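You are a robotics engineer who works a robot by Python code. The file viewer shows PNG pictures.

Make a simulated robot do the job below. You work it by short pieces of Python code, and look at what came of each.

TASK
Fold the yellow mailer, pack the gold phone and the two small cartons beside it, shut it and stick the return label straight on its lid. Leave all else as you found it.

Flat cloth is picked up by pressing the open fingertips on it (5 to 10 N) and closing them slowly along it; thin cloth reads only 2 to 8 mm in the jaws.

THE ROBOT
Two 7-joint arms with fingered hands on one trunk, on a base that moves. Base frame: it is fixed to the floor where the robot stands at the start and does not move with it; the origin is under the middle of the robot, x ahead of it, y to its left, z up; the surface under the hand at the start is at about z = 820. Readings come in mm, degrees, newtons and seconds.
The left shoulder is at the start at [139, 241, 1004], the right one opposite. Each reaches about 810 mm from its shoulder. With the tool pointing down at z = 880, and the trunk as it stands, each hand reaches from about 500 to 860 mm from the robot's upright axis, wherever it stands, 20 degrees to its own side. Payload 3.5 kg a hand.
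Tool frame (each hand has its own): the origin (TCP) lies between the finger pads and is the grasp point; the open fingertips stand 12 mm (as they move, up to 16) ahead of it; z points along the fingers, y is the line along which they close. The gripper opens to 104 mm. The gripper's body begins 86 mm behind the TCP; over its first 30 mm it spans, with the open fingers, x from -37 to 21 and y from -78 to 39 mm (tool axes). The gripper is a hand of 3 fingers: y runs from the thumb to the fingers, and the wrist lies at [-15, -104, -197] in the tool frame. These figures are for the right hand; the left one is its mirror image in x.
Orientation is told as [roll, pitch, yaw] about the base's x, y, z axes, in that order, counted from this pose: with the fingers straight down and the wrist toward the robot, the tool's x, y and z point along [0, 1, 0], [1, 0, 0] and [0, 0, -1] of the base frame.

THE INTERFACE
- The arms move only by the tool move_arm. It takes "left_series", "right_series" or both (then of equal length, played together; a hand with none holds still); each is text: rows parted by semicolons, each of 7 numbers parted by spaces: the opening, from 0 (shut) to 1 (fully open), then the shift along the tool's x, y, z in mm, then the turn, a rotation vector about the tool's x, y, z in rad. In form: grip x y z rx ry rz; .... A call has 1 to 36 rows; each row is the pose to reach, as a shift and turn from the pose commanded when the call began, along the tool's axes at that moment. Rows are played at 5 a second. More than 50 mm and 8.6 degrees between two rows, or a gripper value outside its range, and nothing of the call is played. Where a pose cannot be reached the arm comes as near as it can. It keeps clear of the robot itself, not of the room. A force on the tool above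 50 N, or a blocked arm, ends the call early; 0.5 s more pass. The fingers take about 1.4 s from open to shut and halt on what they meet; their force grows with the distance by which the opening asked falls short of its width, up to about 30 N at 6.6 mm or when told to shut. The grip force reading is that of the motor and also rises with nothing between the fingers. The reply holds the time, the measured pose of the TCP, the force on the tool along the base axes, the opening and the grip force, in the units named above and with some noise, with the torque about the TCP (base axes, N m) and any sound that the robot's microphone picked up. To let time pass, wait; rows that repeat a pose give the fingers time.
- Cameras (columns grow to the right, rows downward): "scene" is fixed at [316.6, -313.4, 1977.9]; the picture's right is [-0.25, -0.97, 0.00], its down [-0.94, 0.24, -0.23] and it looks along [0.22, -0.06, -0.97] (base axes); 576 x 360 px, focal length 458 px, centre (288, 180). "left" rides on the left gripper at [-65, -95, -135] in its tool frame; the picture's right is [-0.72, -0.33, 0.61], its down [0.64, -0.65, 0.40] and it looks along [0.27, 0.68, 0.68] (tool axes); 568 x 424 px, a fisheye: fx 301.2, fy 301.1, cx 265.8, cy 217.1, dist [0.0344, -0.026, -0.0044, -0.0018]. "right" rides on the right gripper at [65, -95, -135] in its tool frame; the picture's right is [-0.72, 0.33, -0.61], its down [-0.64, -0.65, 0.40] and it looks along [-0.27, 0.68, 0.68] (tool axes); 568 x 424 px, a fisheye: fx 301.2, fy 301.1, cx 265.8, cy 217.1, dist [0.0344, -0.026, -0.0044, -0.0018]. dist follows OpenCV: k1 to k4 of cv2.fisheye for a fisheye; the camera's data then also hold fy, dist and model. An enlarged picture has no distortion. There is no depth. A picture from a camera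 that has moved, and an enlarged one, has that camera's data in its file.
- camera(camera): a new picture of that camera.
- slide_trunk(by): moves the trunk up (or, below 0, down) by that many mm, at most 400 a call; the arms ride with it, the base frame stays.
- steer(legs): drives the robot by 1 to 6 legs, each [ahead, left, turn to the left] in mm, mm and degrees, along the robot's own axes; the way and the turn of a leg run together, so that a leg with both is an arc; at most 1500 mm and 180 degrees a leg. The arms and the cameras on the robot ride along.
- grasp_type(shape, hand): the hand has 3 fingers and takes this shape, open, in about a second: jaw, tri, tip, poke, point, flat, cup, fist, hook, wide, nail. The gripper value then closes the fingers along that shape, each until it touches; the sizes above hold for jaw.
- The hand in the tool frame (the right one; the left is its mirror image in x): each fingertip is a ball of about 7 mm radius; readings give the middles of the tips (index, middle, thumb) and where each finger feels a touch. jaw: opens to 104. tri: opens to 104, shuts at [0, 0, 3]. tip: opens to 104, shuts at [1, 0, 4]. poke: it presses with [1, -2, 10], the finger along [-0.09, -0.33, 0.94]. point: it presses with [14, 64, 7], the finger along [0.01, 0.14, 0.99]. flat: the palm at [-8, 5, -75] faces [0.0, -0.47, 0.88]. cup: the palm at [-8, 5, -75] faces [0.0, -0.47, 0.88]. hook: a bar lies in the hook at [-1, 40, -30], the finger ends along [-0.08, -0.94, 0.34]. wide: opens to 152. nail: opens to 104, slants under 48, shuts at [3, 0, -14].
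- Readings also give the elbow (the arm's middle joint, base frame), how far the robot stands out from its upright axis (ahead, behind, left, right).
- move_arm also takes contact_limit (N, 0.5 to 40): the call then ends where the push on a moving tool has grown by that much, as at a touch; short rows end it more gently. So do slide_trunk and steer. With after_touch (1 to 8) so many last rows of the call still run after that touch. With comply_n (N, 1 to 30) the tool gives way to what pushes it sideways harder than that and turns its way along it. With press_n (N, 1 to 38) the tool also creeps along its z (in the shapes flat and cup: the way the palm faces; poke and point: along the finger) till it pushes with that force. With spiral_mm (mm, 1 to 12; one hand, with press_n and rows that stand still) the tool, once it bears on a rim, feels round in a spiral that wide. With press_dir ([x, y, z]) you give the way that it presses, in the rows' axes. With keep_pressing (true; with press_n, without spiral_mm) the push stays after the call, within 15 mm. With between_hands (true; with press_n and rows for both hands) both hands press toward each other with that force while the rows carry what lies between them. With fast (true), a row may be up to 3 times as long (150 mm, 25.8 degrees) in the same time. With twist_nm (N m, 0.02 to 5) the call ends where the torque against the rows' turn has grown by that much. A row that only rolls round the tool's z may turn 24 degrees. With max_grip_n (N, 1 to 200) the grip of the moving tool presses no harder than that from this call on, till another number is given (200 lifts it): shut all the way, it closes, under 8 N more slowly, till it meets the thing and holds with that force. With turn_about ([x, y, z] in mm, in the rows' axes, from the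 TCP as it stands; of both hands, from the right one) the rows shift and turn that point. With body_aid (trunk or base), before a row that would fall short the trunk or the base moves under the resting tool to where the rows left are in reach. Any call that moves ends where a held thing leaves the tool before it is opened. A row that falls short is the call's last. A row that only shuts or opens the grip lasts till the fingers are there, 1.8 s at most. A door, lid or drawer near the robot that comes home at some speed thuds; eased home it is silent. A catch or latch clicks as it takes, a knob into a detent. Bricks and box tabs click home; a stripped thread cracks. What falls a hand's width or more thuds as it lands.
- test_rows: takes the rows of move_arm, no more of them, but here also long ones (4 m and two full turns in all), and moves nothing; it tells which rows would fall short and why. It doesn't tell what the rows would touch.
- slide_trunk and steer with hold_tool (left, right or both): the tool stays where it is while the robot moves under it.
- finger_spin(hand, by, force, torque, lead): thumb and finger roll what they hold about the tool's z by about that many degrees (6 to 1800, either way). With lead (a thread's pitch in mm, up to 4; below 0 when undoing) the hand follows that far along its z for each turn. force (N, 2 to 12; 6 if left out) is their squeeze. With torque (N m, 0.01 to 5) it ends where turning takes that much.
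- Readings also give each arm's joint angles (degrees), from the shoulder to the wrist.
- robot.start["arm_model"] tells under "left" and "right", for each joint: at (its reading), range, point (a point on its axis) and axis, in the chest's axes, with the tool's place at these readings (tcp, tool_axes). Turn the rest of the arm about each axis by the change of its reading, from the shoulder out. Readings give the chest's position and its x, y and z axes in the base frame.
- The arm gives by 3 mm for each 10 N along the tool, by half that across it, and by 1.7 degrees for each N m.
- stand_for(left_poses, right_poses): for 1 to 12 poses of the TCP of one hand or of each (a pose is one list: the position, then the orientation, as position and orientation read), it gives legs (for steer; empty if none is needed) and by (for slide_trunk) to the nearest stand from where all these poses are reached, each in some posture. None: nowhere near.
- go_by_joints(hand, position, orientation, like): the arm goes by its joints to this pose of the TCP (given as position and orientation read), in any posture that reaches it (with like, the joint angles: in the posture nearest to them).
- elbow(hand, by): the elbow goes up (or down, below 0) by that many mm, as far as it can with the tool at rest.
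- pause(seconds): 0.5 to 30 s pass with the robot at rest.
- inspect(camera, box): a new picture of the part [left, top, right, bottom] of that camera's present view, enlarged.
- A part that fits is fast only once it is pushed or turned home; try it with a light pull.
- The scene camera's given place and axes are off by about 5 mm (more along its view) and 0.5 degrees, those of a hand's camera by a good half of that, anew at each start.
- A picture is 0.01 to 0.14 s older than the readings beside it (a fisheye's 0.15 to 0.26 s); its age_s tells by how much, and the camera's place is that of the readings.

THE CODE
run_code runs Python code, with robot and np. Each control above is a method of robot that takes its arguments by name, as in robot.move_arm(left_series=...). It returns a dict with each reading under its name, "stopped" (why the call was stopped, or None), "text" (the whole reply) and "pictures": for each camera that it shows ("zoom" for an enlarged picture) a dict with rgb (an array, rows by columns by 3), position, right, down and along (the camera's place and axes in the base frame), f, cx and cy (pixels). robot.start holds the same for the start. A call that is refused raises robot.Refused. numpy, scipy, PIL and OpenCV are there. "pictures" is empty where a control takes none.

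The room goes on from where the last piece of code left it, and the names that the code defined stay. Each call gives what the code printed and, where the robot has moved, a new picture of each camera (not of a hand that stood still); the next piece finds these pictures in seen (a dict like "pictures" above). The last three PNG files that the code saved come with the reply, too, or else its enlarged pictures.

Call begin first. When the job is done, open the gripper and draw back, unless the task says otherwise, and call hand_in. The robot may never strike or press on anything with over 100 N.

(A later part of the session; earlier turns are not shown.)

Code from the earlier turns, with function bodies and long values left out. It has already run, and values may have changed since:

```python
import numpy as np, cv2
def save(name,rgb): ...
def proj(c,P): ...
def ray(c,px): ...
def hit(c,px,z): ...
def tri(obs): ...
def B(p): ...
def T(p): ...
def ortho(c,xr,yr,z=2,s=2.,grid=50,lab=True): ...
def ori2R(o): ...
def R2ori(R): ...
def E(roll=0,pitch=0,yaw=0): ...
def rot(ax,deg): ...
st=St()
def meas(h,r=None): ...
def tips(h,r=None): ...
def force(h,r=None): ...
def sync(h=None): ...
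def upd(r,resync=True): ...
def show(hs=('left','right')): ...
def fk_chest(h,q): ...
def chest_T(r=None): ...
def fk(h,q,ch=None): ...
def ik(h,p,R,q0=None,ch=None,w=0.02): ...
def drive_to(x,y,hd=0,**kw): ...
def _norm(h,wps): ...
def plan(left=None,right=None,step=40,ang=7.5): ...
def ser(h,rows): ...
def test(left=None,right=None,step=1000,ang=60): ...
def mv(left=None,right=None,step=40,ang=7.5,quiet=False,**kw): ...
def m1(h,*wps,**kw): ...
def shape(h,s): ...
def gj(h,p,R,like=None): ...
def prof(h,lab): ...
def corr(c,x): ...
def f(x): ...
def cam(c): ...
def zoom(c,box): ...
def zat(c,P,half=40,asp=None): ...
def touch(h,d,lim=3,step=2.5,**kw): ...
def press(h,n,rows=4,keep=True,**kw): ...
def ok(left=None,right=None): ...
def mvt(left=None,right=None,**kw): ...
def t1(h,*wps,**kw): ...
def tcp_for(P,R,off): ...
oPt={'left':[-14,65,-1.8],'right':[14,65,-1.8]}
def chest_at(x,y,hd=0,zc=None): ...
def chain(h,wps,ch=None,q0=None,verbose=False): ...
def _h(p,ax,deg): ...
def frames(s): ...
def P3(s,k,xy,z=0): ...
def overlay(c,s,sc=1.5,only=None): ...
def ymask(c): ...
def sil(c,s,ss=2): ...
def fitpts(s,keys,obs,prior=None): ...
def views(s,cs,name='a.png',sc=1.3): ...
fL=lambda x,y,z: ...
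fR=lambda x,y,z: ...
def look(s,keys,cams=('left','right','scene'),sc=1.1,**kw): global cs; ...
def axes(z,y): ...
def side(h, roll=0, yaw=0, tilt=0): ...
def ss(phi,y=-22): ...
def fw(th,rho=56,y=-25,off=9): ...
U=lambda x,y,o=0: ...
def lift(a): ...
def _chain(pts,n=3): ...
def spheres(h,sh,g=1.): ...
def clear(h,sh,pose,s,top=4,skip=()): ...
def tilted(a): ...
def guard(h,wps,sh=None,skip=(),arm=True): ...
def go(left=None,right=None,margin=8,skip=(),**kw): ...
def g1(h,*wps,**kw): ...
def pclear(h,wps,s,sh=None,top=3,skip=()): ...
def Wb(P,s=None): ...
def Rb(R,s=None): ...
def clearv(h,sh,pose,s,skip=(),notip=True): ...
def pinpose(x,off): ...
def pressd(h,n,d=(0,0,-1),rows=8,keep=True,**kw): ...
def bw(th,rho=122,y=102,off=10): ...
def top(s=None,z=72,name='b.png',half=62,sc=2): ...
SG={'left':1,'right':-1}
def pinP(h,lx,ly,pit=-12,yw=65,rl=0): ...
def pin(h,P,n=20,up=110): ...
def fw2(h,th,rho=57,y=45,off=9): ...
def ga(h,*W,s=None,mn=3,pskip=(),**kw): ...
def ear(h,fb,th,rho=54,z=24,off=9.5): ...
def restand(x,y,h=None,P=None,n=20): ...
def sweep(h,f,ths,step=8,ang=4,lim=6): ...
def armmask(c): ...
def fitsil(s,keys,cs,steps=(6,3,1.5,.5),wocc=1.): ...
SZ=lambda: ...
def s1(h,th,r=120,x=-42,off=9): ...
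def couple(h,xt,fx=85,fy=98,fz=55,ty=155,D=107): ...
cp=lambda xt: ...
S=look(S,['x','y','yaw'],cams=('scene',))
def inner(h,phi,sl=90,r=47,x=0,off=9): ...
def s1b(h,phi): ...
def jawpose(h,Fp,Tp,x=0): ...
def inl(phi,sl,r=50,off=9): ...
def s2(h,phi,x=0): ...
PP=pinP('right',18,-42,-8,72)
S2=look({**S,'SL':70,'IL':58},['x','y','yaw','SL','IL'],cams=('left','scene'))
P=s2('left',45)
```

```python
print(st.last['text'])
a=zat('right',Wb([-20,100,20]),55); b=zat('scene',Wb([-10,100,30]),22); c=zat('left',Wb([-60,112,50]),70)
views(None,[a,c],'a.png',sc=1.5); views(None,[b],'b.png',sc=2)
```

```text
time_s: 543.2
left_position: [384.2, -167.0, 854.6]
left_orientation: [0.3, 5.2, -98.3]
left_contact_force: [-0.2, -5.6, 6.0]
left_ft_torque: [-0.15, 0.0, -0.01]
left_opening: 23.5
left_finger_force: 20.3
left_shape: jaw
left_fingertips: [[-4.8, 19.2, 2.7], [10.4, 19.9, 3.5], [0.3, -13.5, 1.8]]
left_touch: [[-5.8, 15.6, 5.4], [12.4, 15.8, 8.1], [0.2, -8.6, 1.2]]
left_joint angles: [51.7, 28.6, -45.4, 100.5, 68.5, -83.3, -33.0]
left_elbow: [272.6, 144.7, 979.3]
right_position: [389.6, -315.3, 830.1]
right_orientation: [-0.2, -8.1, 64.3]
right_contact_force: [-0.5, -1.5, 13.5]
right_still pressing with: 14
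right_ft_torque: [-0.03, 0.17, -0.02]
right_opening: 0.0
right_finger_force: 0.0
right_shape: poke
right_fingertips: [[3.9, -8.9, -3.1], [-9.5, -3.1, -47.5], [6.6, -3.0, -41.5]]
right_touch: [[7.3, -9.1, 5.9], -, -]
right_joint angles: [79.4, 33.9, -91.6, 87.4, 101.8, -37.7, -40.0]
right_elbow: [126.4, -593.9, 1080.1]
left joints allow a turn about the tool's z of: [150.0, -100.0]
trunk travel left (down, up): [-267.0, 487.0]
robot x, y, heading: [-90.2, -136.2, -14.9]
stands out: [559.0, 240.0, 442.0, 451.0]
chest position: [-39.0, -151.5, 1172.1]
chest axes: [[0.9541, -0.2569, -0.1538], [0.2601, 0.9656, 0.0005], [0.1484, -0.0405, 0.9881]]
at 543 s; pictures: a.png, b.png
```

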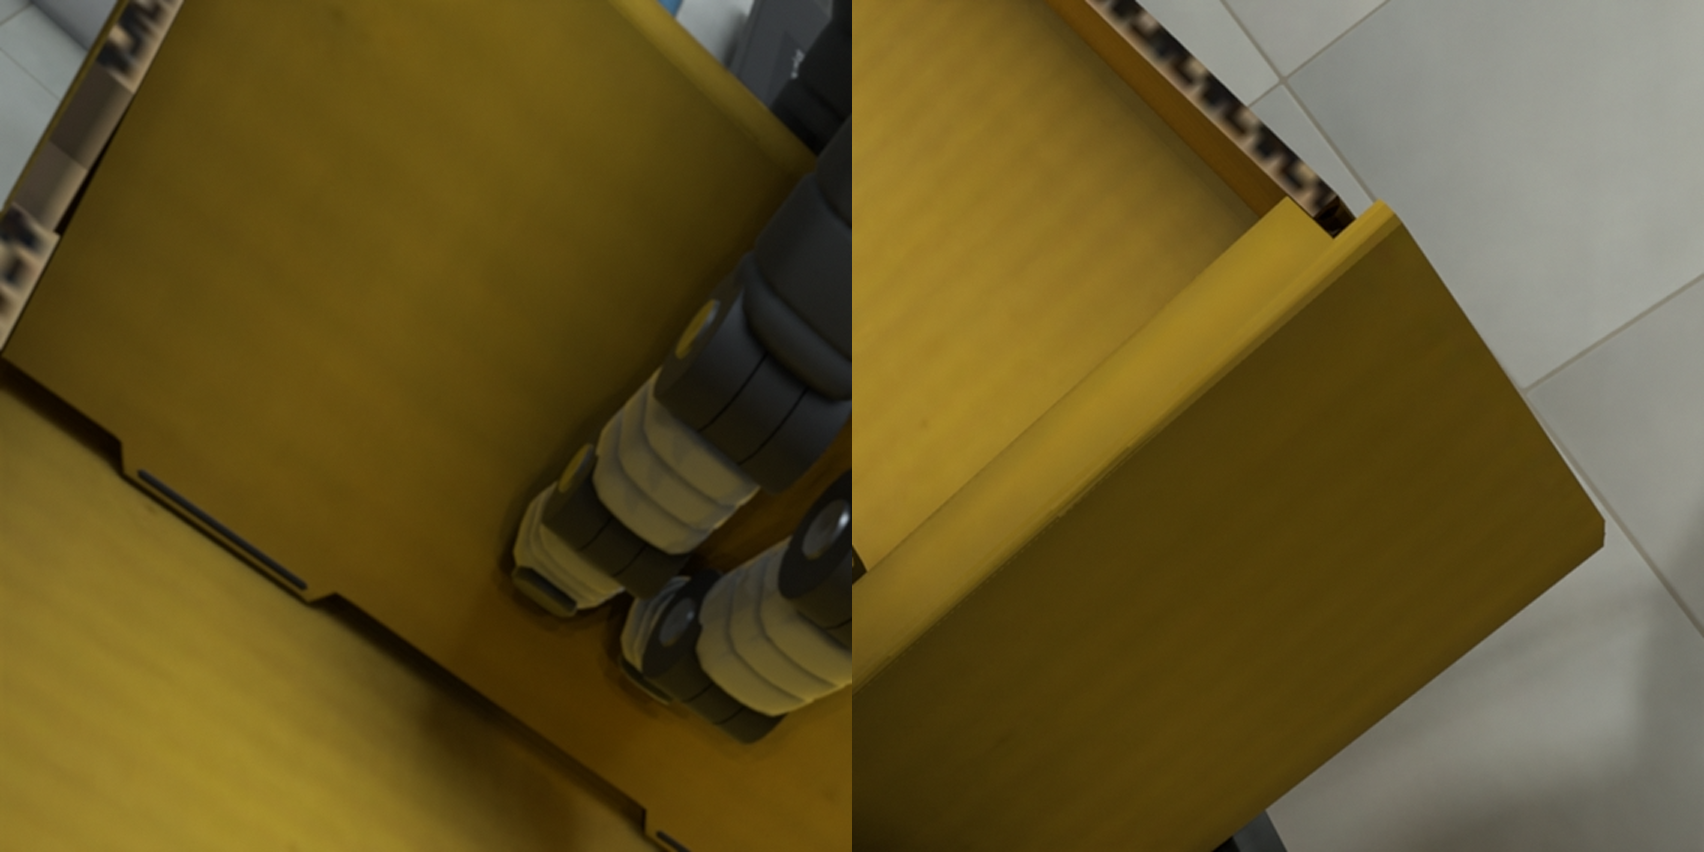

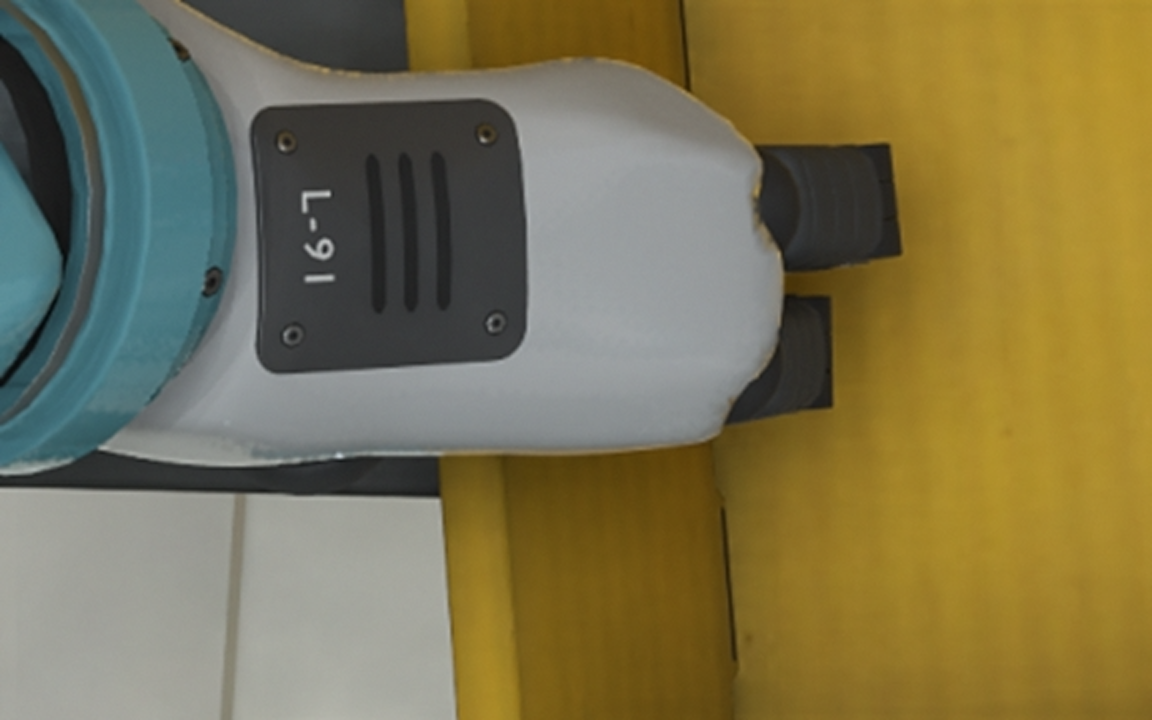

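```python
def snd(): return [l for l in st.last['text'].split('\n') if any(w in l.lower() for w in('sound','heard','click','thud','crack'))]
p,R=meas('left'); Rl=Rb(np.eye(3))
m1('left',(p,R,0.25),None,quiet=True)
m1('left',(p+Rl@[0,-3,-13],Rb(E(0,3,-90)),0.25),None,step=5,quiet=True); print(force('left'),tips('left').round(1))
m1('left',(None,None,0.),None,None,None,max_grip_n=200); print(snd(),st.last['left_fingertips'])
a=zat('right',Wb([-20,100,20]),55); b=zat('scene',Wb([-10,100,30]),22)
views(None,[a,b],'a.png',sc=1.4)
```

```text
[-1.91360727  2.06835858  6.3       ] [[-155.5   91.4   18.8]
 [-139.3   93.3   19.2]
 [-154.7  130.2   23.1]]
left p [-151.   116.    22.3] ori [  0.1   3.3 -82.9] F [-3.2  7.   1.8] open 13.6 gf 29.9 jaw q [ 49  29 -45 100  69 -80 -35] elb [-349.  392.  156.]
  >> None ['left_touch: [[-5.5, 4.9, 1.7], [10.3, 5.0, 1.6], [-0.5, -3.3, 0.0]]', 'right_touch: [[7.2, -10.0, 6.1], -, -]']
[] [[-5.4, 8.1, 1.4], [10.1, 9.5, 1.9], [-1.4, -9.6, 1.3]]
at 547 s; pictures: scene, left, a.png
```

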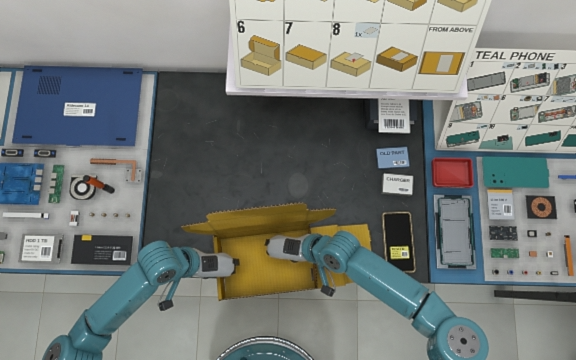

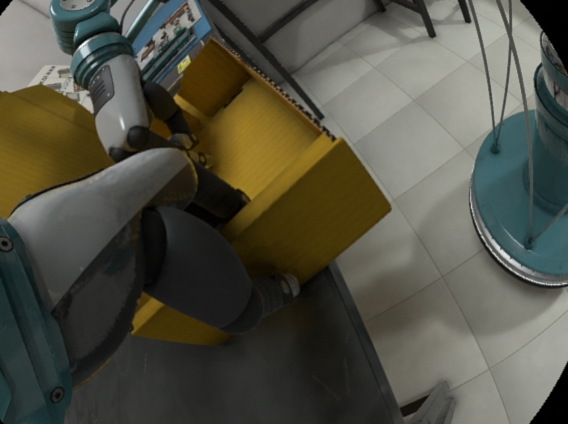

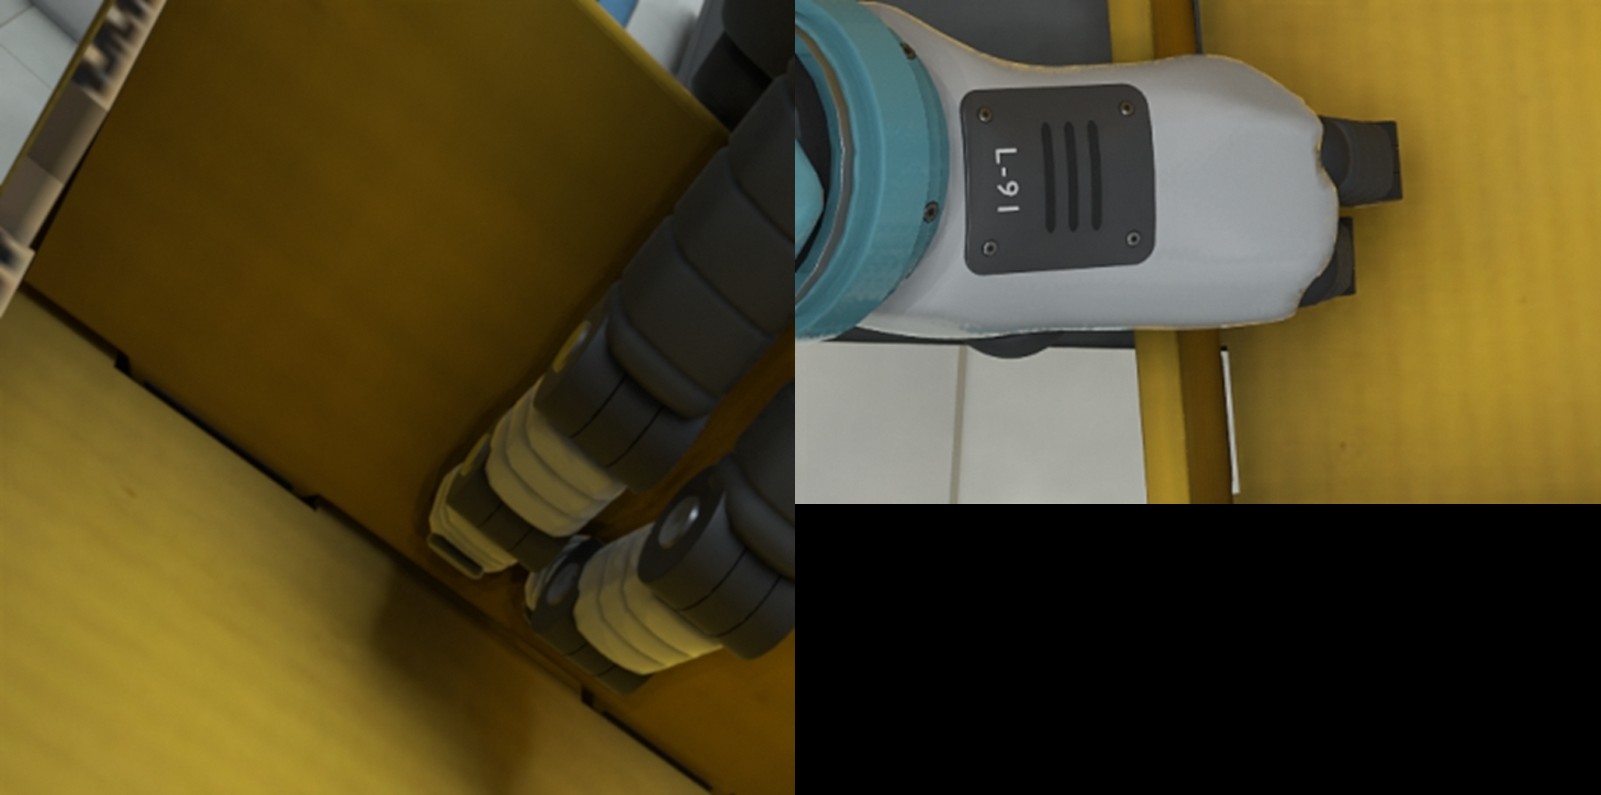

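```python
print([l for l in st.last['text'].split('\n') if not l.startswith(('left_','right_','chest','trunk','robot','stands'))], list(st.last.keys()))
m1('left',(meas('left')[0],None,0.35),None,None,quiet=True); print(snd())
p=st.cmd['left'][0]
g1('left',p+[0,0,85],([-150,230,190],E(0,0,-50)),quiet=True)
S.update(SL=90,IL=180,FL=90,BL=90)
a=zat('right',Wb([-20,100,20]),65)
p=st.cmd['right'][0]
g1('right',p+[0,0,30],p+[-15,0,110],([-190,-200,190],E(0,0,45)),quiet=True)
S=look(S,['x','y','yaw','Bk','lid'])
b=zat('scene',Wb([0,0,40]),45); views(None,[a,b],'b.png',sc=1.6)
```

```text
['time_s: 546.7', "left joints allow a turn about the tool's z of: [150.0, -120.0]"] ['stopped', 'text', 'time_s', 'left_position', 'left_orientation', 'left_contact_force', 'left_mean force', 'left_ft_torque', 'left_opening', 'left_finger_force', 'left_shape', 'left_fingertips', 'left_touch', 'left_joint angles', 'left_elbow', 'right_position', 'right_orientation', 'right_contact_force', 'right_mean force', 'right_still pressing with', 'right_ft_torque', 'right_opening', 'right_finger_force', 'right_shape', 'right_fingertips', 'right_touch', 'right_joint angles', 'right_elbow', "left joints allow a turn about the tool's z of", 'trunk travel left (down, up)', 'robot x, y, heading', 'stands out', 'chest position', 'chest axes', 'pictures']
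['heard: click, click']
{'x': -130.5, 'y': 2.5, 'yaw': 7.2, 'F': 86.0, 'Bk': 93.0, 'FL': 90.0, 'FR': 92.0, 'BL': 90.0, 'BR': 91.0, 'SL': 90.0, 'IL': 180.0, 'lid': -6.2, 'WL': -8.2, 'WR': -8.0}
at 553 s; pictures: scene, right, left, a.png, b.png
```

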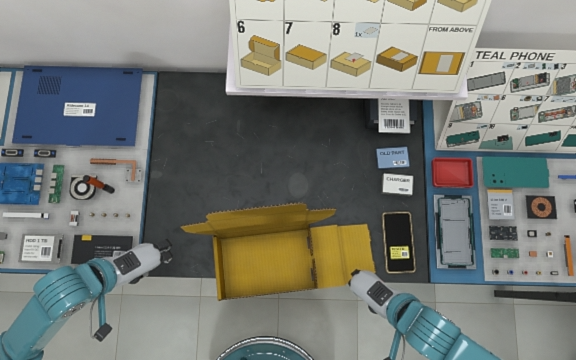

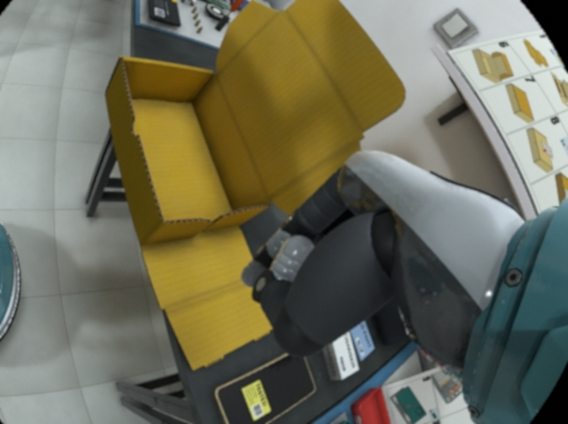

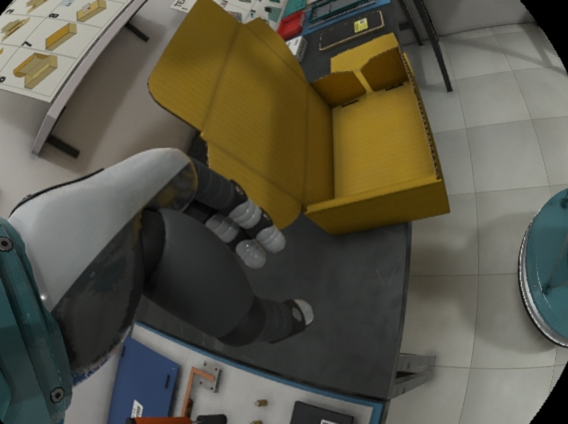

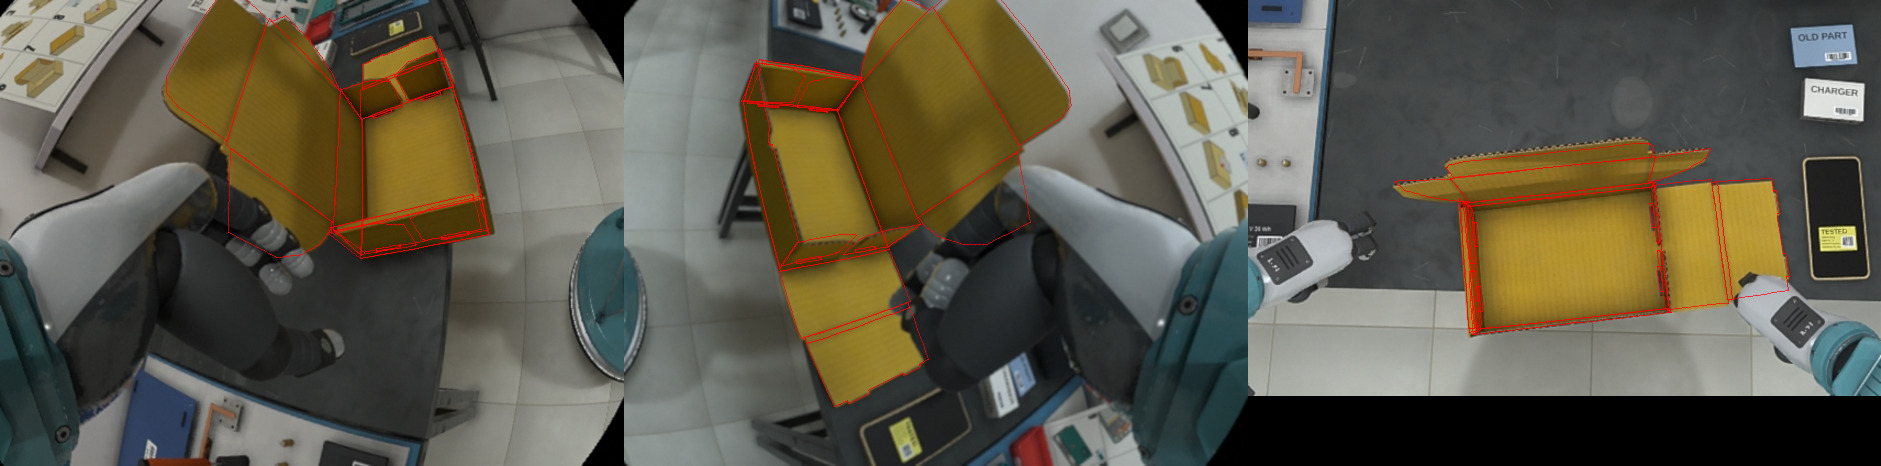

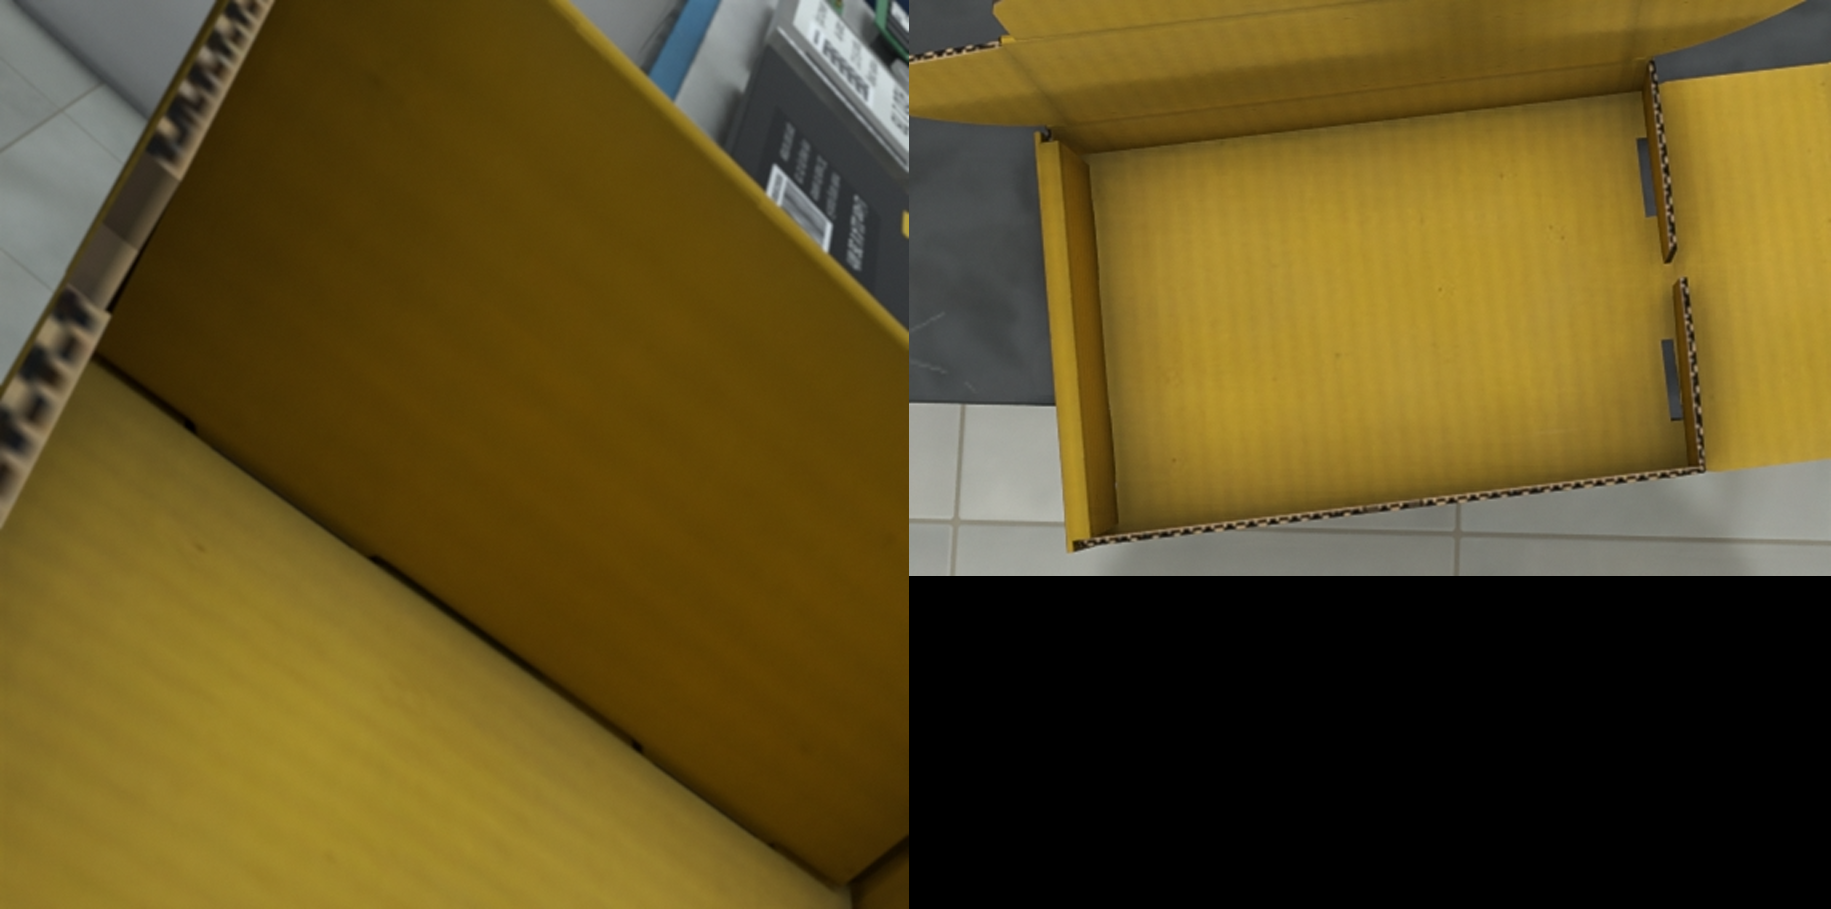

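```python
drive_to(-610,0,hold_tool='both')
shape('right','point')
def Lp(s,g,z=45): return (Wb([0,113.5,z],s),Rb(E(0,0,-90),s),g)
def Rp(s,z=7.6,dx=0):
    R=Rb(E(0,3,45),s); return (tcp_for(Wb([78+dx,-232,z],s),R,oPt['right']),R)
ga('left',Lp(S,0.35,115),Lp(S,0.35),quiet=True)
ga('right',Rp(S,70,8),Rp(S,18,8),None,Rp(S,7.8,8),quiet=True,mn=-1); print(tips('right')[0],force('right'))
m1('left',(None,None,0.),None,max_grip_n=8,quiet=True)
St=dict(x=-126,y=28,yaw=-7)
Ss=[{k:S[k]+(St[k]-S[k])*a for k in St} for a in np.linspace(0,1,9)]
mvt(left=[Lp(s,0.) for s in Ss]+[None],right=[Rp(s) for s in Ss]+[None],step=5)
m1('left',(None,None,0.35),None,quiet=True)
mv(left=[st.cmd['left'][0]+[0,0,80],([-150,230,190],E(0,0,-50))],right=[st.cmd['right'][0]+[5,-3,40],([-170,-230,190],E(0,0,45))],quiet=True)
S=look({**S,**St},['x','y','yaw','Bk','lid'])
```

```text
robot at [-612.   -1.    0.] 0.1 None
[ -17.47821421 -217.97365917    5.29355362] [-1.28031195 -0.24657922  1.4       ]
left p [-112.6  138.6   46.5] ori [ -0.1   0.1 -97.1] F [ 0.5 -0.4 -0.1] open 4.0 gf 8.3 jaw q [ 56  30 -41  86  82 -88 -59] elb [-322.  374.  184.]
right p [-118.9 -262.     9.4] ori [-0.2  3.3 37.9] F [-0.4  0.5 -0.5] open 95.9 gf 0.0 point q [ 83  65 -98 108  69 -38  13] elb [-384. -503.  308.]
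  >> None ['left_touch: [[-6.3, 1.8, 4.0], [10.4, 2.8, 3.8], [-0.1, -7.2, 3.1]]', 'right_touch: [[15.1, 60.9, 5.8], -, -]']
{'x': -125.5, 'y': 28.0, 'yaw': -6.7, 'F': 86.0, 'Bk': 93.0, 'FL': 90.0, 'FR': 92.0, 'BL': 90.0, 'BR': 91.0, 'SL': 90.0, 'IL': 180.0, 'lid': -6.2, 'WL': -8.2, 'WR': -8.0}
at 571 s; pictures: scene, right, a.png
```

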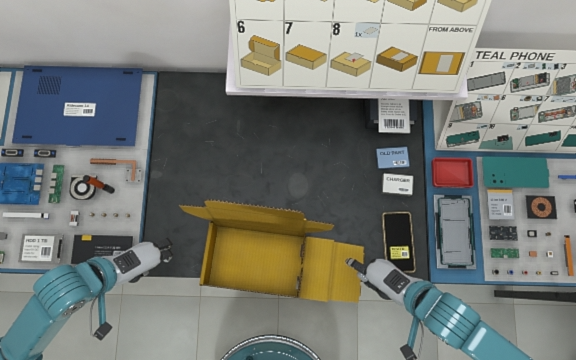

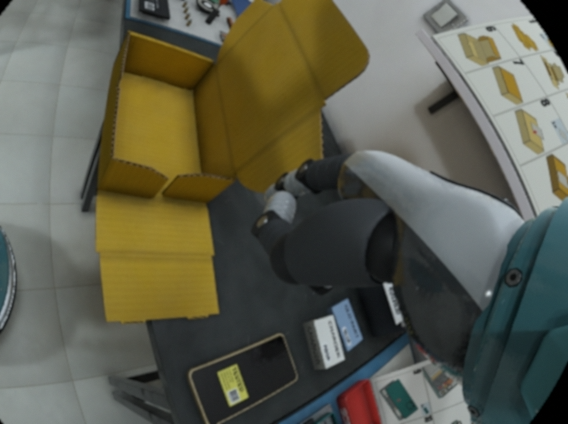

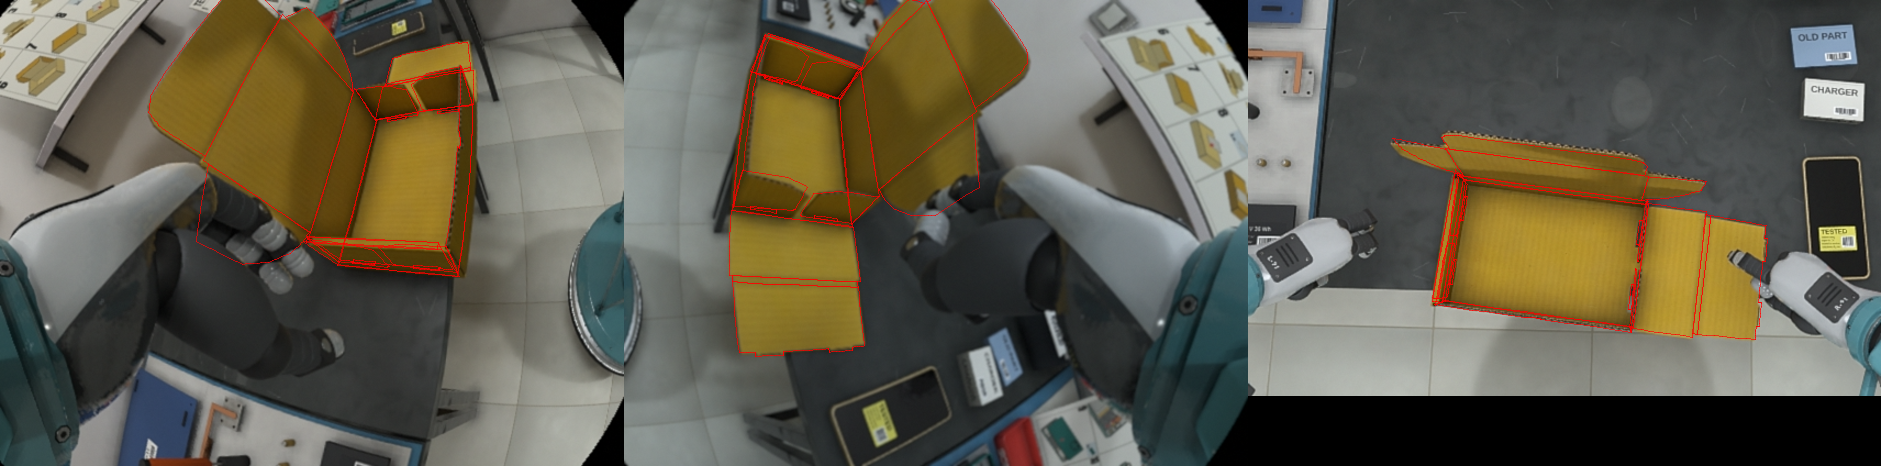

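```python
drive_to(-690,0,hold_tool='both')
shape('left','poke')
PP=pinP('left',18,38,-8,72); print(clear('left','poke',PP,S,4,skip=('floor',)))
pin('left',PP,22,up=130)
S=look(S,['x','y','yaw'],cams=('scene','right'))
P=s1('right',-10)
W=[(P[0]+[-55,-40,110],s1('right',95)[1]),(P[0]+[-60,-20,0],P[1]),P[0]+[-35,0,0],P]
print(pclear('right',W,S)); print(ok(right=W+[s1('right',t) for t in (0,30,60,90)]+[s1b('right',t) for t in (30,60,105)])); show('right')
```

```text
robot at [-687.    1.    0.] 0.6 None
index/table:4 thumb/IL:17 thumb/TL:18 thumb/FL:21
left p [-101.1   62.9   11.6] ori [  0.1  -8.8 -78.6] F [-2.2  1.7 21.8] open 0.0 gf 0.1 poke q [ 59  14 -40  61  76 -71 -58] elb [-372.  300.  180.]
  >> None ['left_touch: [[-5.4, 0.8, 9.4], -, -]']
{'x': -125.5, 'y': 29.0, 'yaw': -6.7, 'F': 86.0, 'Bk': 93.0, 'FL': 90.0, 'FR': 92.0, 'BL': 90.0, 'BR': 91.0, 'SL': 90.0, 'IL': 180.0, 'lid': -6.2, 'WL': -8.2, 'WR': -8.0}
[('index/IR', (12.0, '28/28')), ('middle/IR', (38.0, '28/28')), ('index/TR', (40.0, '28/28'))]
True
right p [-171.6 -229.2  190.6] ori [-0.2  0.1 45.1] F [-0.4 -0.1 -0.5] open 95.9 gf 0.0 point q [103  62 -88 108  93 -58   1] elb [-445. -493.  364.]
  >> None ['left_touch: [[-5.4, 0.8, 9.4], -, -]']
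at 580 s; pictures: scene, left, a.png
```

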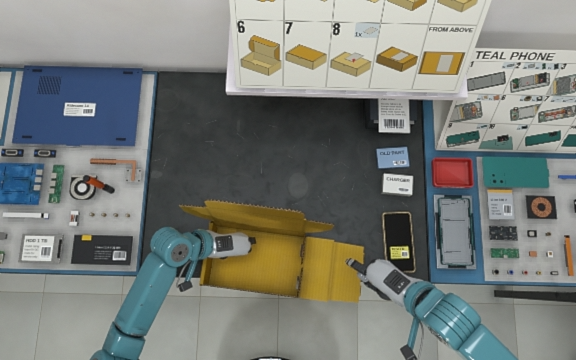

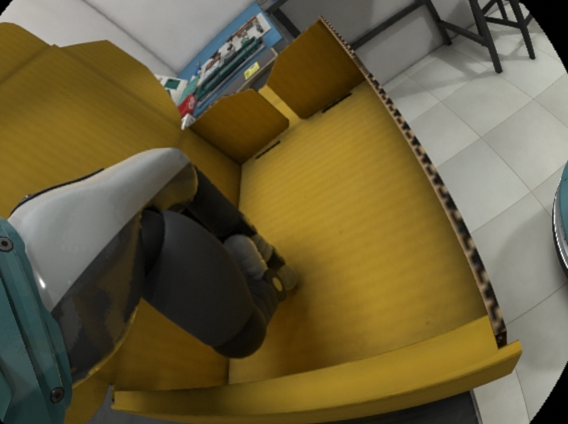

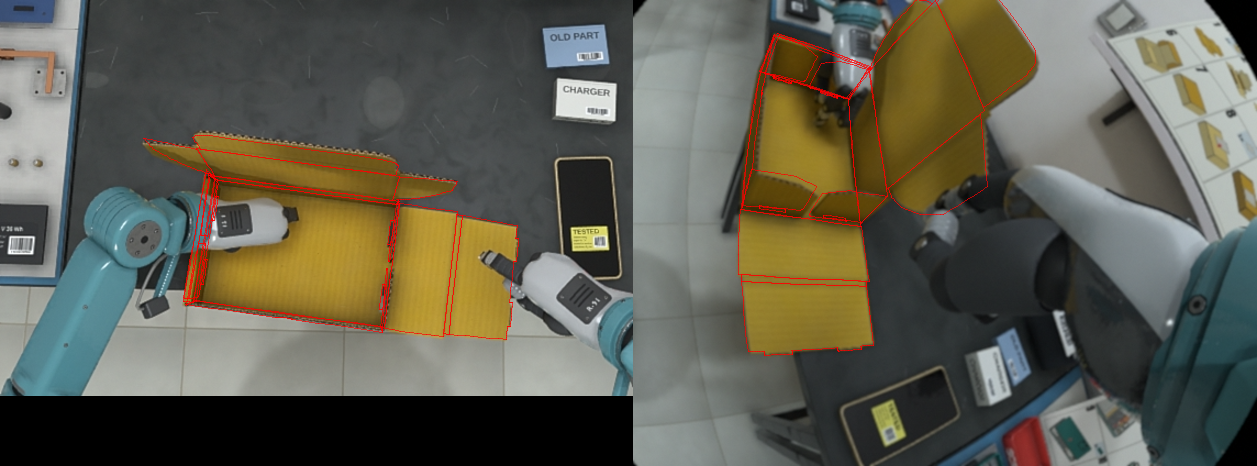

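```python
ga('right',*W,None,quiet=True,mn=2); print(tips('right')[0])
if sweep('right',lambda t:s1('right',t),(0,15,30,45,60,75,88),lim=5):
    c0_=cam('left')
    if sweep('right',lambda t:s1b('right',t),(25,45,65,85,105),lim=6):
        c1_=cam('left')
        m1('right',s1b('right',80),s1b('right',60),(s1b('right',60)[0]+[0,-55,25]),step=10,ang=5,quiet=True)
        p=st.cmd['right'][0]; g1('right',p+[0,-30,30],quiet=True)
        views(None,[c0_,c1_],'b.png')
S2=look({**S,'SR':69,'IR':55},['x','y','yaw','SR','IR'])
```

```text
[-195.13235405 -198.49638085  -30.34458838]
0 [-0.3 -0.8  0.1] None
15 [ 0.5 -0.2 -1.1] [[15.0, 59.9, -34.6], None, None]
30 [-0.4 -0.5 -1.2] [[18.9, 66.6, -19.0], None, None]
45 [ 0.  -0.4 -1.1] [[19.3, 68.5, -2.2], None, None]
60 [-0.1 -0.2 -0.9] [[18.9, 68.4, 5.0], None, None]
75 [ 0.3 -0.7 -1. ] [[19.2, 67.8, 5.1], None, None]
88 [ 0.1  0.  -0.8] [[17.8, 67.9, 4.7], None, None]
25 [-0.  -0.7  0.2] [[19.5, 68.5, 4.9], None, None]
45 [-1.8 -1.5  1. ] [[18.1, 69.9, 4.5], None, None]
65 [-1.1 -1.6  1.9] [[19.4, 67.2, 4.6], None, None]
85 [-0.2  0.1  1.9] [[15.5, 64.9, 4.8], None, None]
105 [-1.  -0.5  2.5] [[13.5, 61.7, 5.2], None, None]
{'x': -123.0, 'y': 41.0, 'yaw': -6.2, 'F': 86.0, 'Bk': 93.0, 'FL': 90.0, 'FR': 92.0, 'BL': 90.0, 'BR': 91.0, 'SL': 90.0, 'SR': 60.8, 'IL': 180.0, 'IR': 60.2, 'lid': -6.2, 'WL': -8.2, 'WR': -8.0}
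at 604 s; pictures: scene, right, left, b.png, a.png
```

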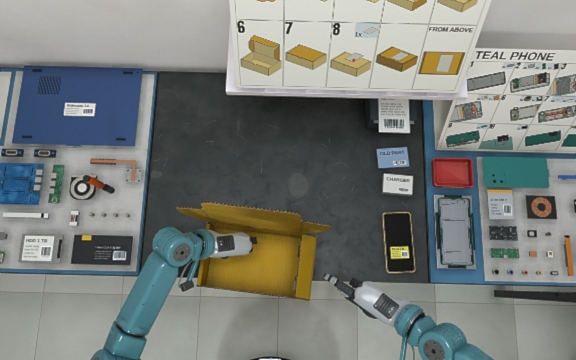

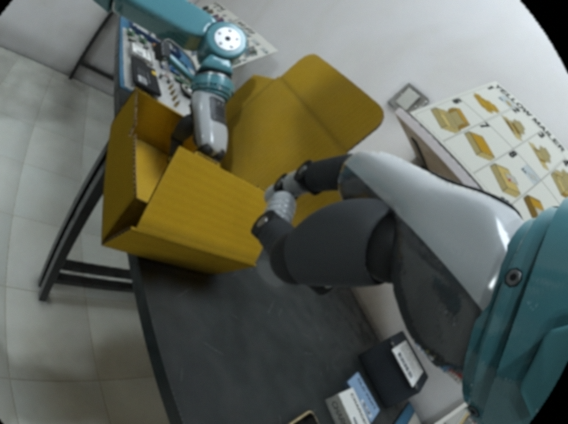

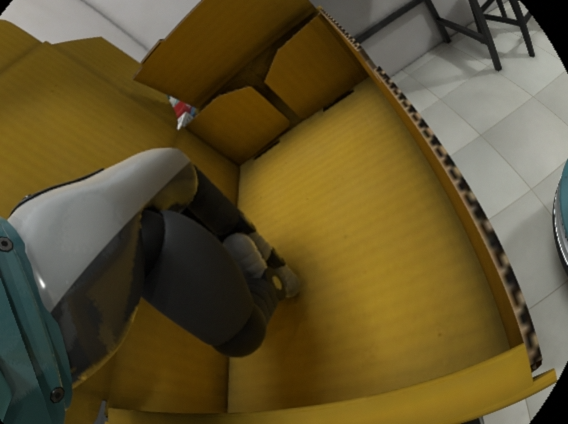

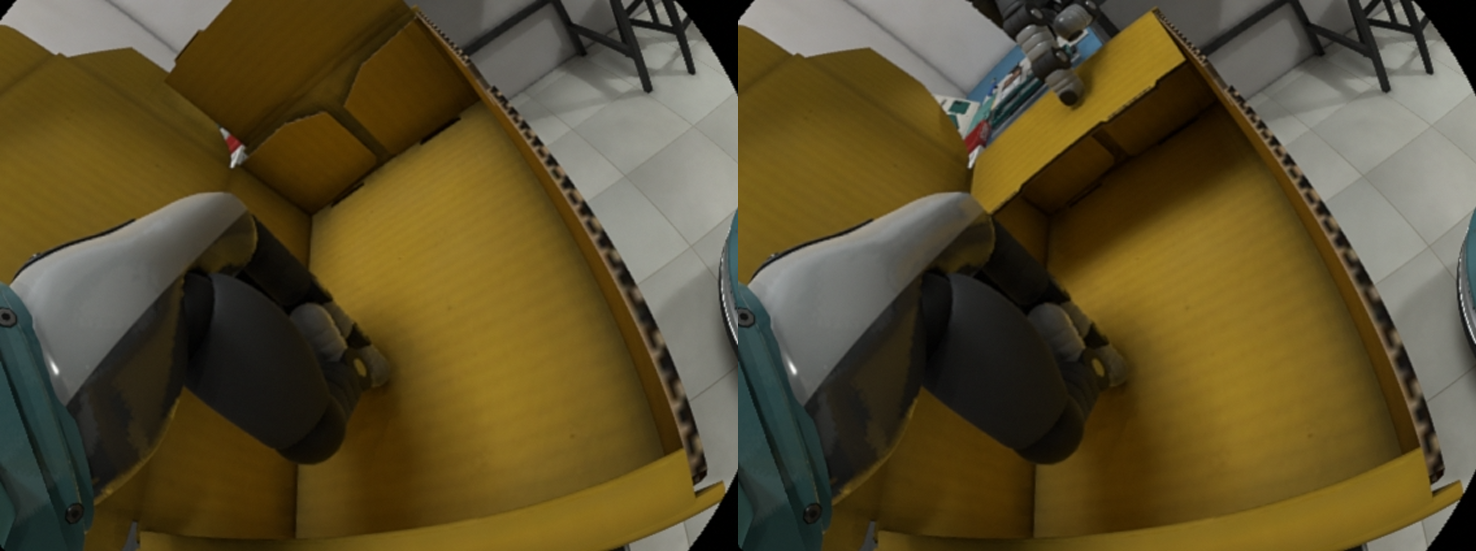

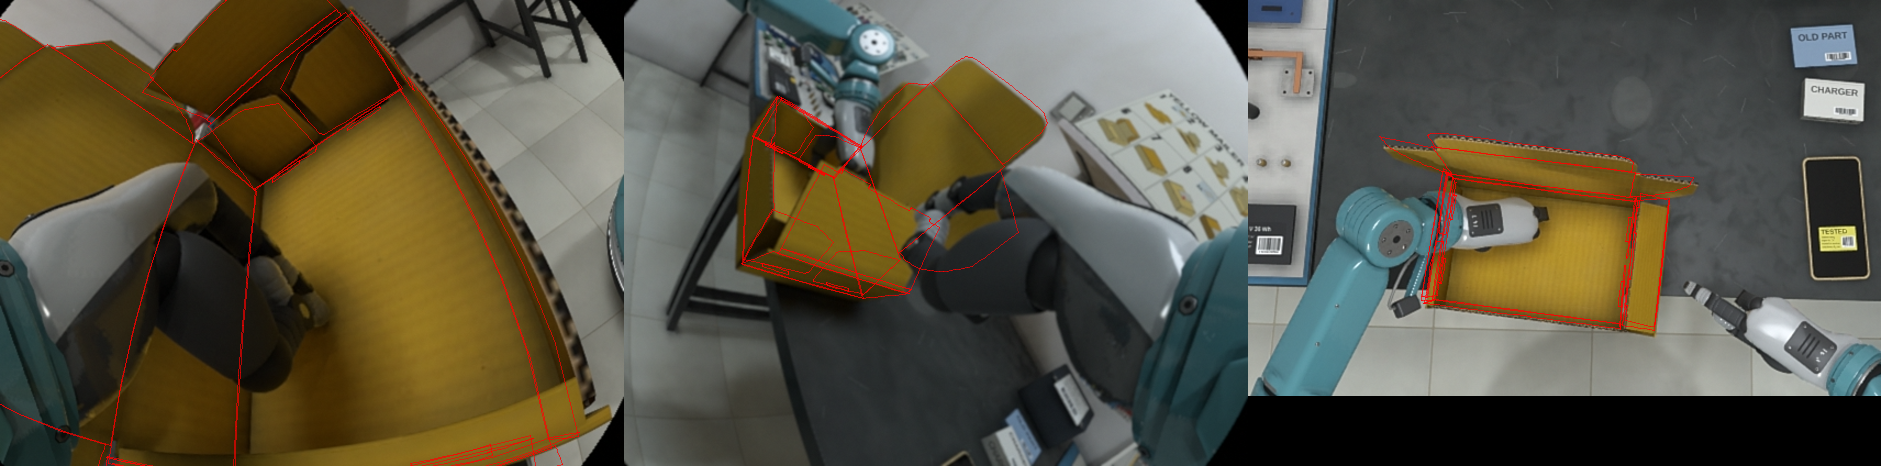

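```python
S.update(x=-124.5,y=37,yaw=-6.4)
m1('left',st.cmd['left'][0]+[0,0,25],None,quiet=True)
drive_to(-615,10,hold_tool='both')
PP=pinP('left',16,42,-6,72)
m1('left',(PP[0]+[0,0,16],PP[1]),PP[0]+[0,0,6],quiet=True); pressd('left',14)
shape('right','jaw')
c=zat('scene',Wb([0,-20,50]),42)
S2=fitsil({**S,'SR':66,'IR':57},['x','y','yaw','SR','IR'],[c,cam('right')]); print(S2)
save('a.png',overlay(c,S2,2.4))
```

```text
!! off left 13.6 0.9
left p [-101.1   64.4   16.7] ori [ -0.1  -7.9 -78.5] F [ 0.3  0.2 -0.8] open 0.0 gf 0.0 poke q [ 60  15 -40  64  75 -72 -55] elb [-371.  304.  180.]
robot at [-618.   11.    0.] -0.2 None
left p [-101.5   77.4   12.7] ori [  0.4  -6.4 -78.6] F [-1.1  1.  14.2] open 0.0 gf 0.0 poke q [ 49  24 -41  88  71 -72 -42] elb [-342.  355.  145.]
  >> None ['left_touch: [[-4.7, 1.5, 10.1], -, -]']
{'x': -124.5, 'y': 35.5, 'yaw': -7.1, 'F': 86.0, 'Bk': 93.0, 'FL': 90.0, 'FR': 92.0, 'BL': 90.0, 'BR': 91.0, 'SL': 90.0, 'SR': 65.2, 'IL': 180.0, 'IR': 92.2, 'lid': -6.2, 'WL': -8.2, 'WR': -8.0}
at 612 s; pictures: scene, right, left, a.png
```

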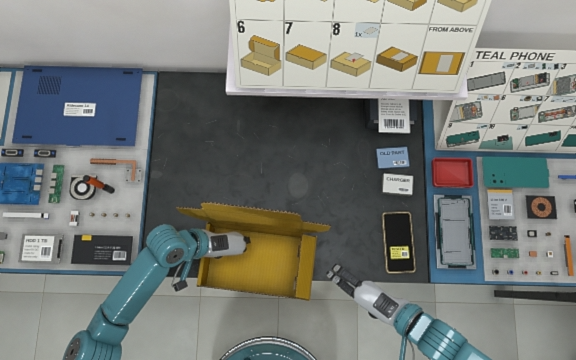

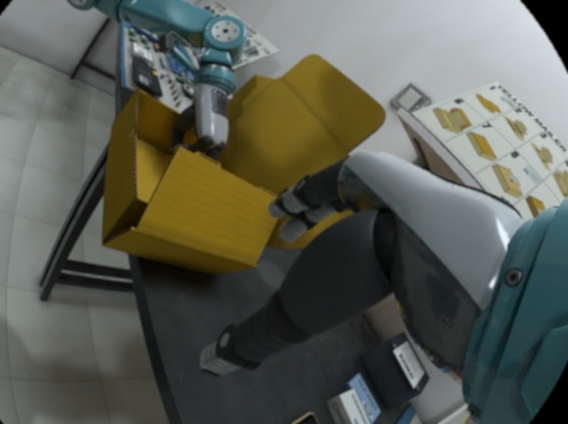

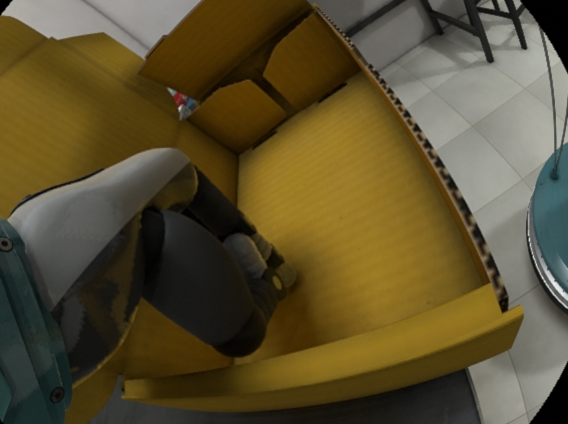

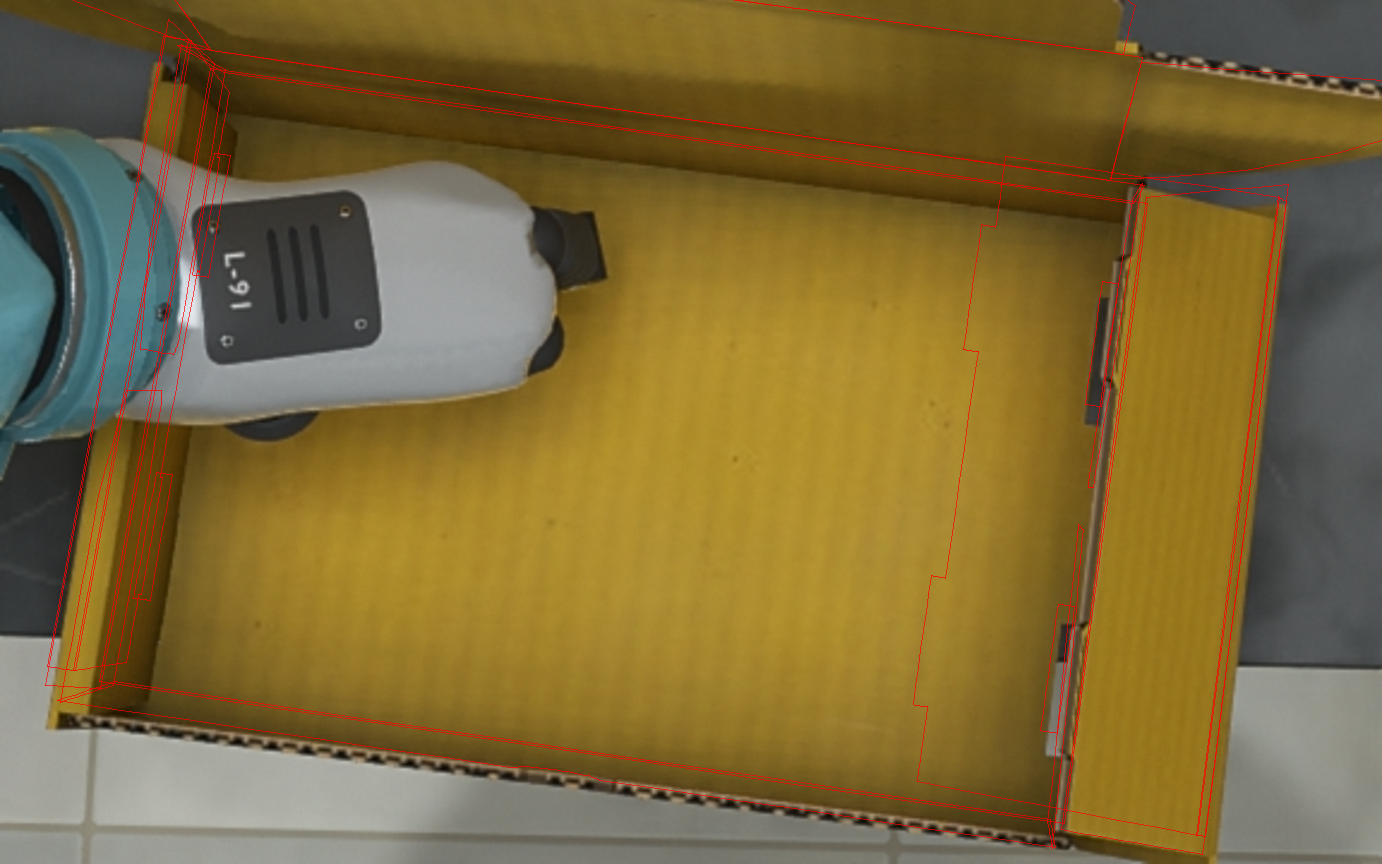

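```python
k=1/2.4
obs=[(c,'floor',(54,-108),(1099*k,298*k)),(c,'floor',(24,-108),(1087*k,424*k)),(c,'floor',(-24,-108),(1060*k,626*k)),(c,'floor',(-54,-108),(1047*k,755*k)),(c,'SL',(-76,188.5),(53*k,727*k)),(c,'SL',(76,188.5),(160*k,63*k)),(c,'IR',(25,-267.5),(1107*k,380*k)),(c,'IR',(-25,-267.5),(1080*k,626*k)),(c,'SR',(-76,-188.5),(1212*k,861*k))]
S2=fitpts({**S,'SR':66,'IR':57},['x','y','yaw','SR','IR','SL'],obs); print(S2)
S.update(x=S2['x'],y=S2['y'],yaw=S2['yaw'])
P=s2('right',42)
ga('right',(P[0]+[0,-30,30],P[1],P[2]),P,s=S2,quiet=True,max_grip_n=200)
sweep('right',lambda t:s2('right',t),(58,75,90,110,135),lim=8)
views({**S,'SR':90,'IR':135},[cam('left'),cam('right'),zat('scene',Wb([0,-60,60]),45)],'b.png',sc=1.1)
```

```text
res [-0.1  1.1 -1.   0.1  0.8 -0.5  0.2 -1.2 -0.3  1.7  0.2 -1.   0.2 -0.5
  0.4 -4.8 -0.4  5.2]
{'x': -131.7, 'y': 35.3, 'yaw': -5.8, 'F': 86.0, 'Bk': 93.0, 'FL': 90.0, 'FR': 92.0, 'BL': 90.0, 'BR': 91.0, 'SL': 90.4, 'IL': 180.0, 'lid': -6.2, 'WL': -8.2, 'WR': -8.0, 'SR': 65.5, 'IR': 55.3}
58 [ 0.  -0.4 -0.3] None
75 [-0.8 -0.5  0.9] [None, [-7.1, 47.1, 11.8], None]
90 [ 0.5 -0.6  1.5] [None, [-9.4, 37.7, 12.4], None]
110 [ 0.  -0.4  1.1] [None, [-11.9, 32.4, 11.8], None]
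135 [-1.5 -0.7  3.1] [[6.3, 24.2, 8.0], [-14.0, 26.8, 11.0], [0.1, -20.9, 3.5]]
at 624 s; pictures: scene, right, b.png
```

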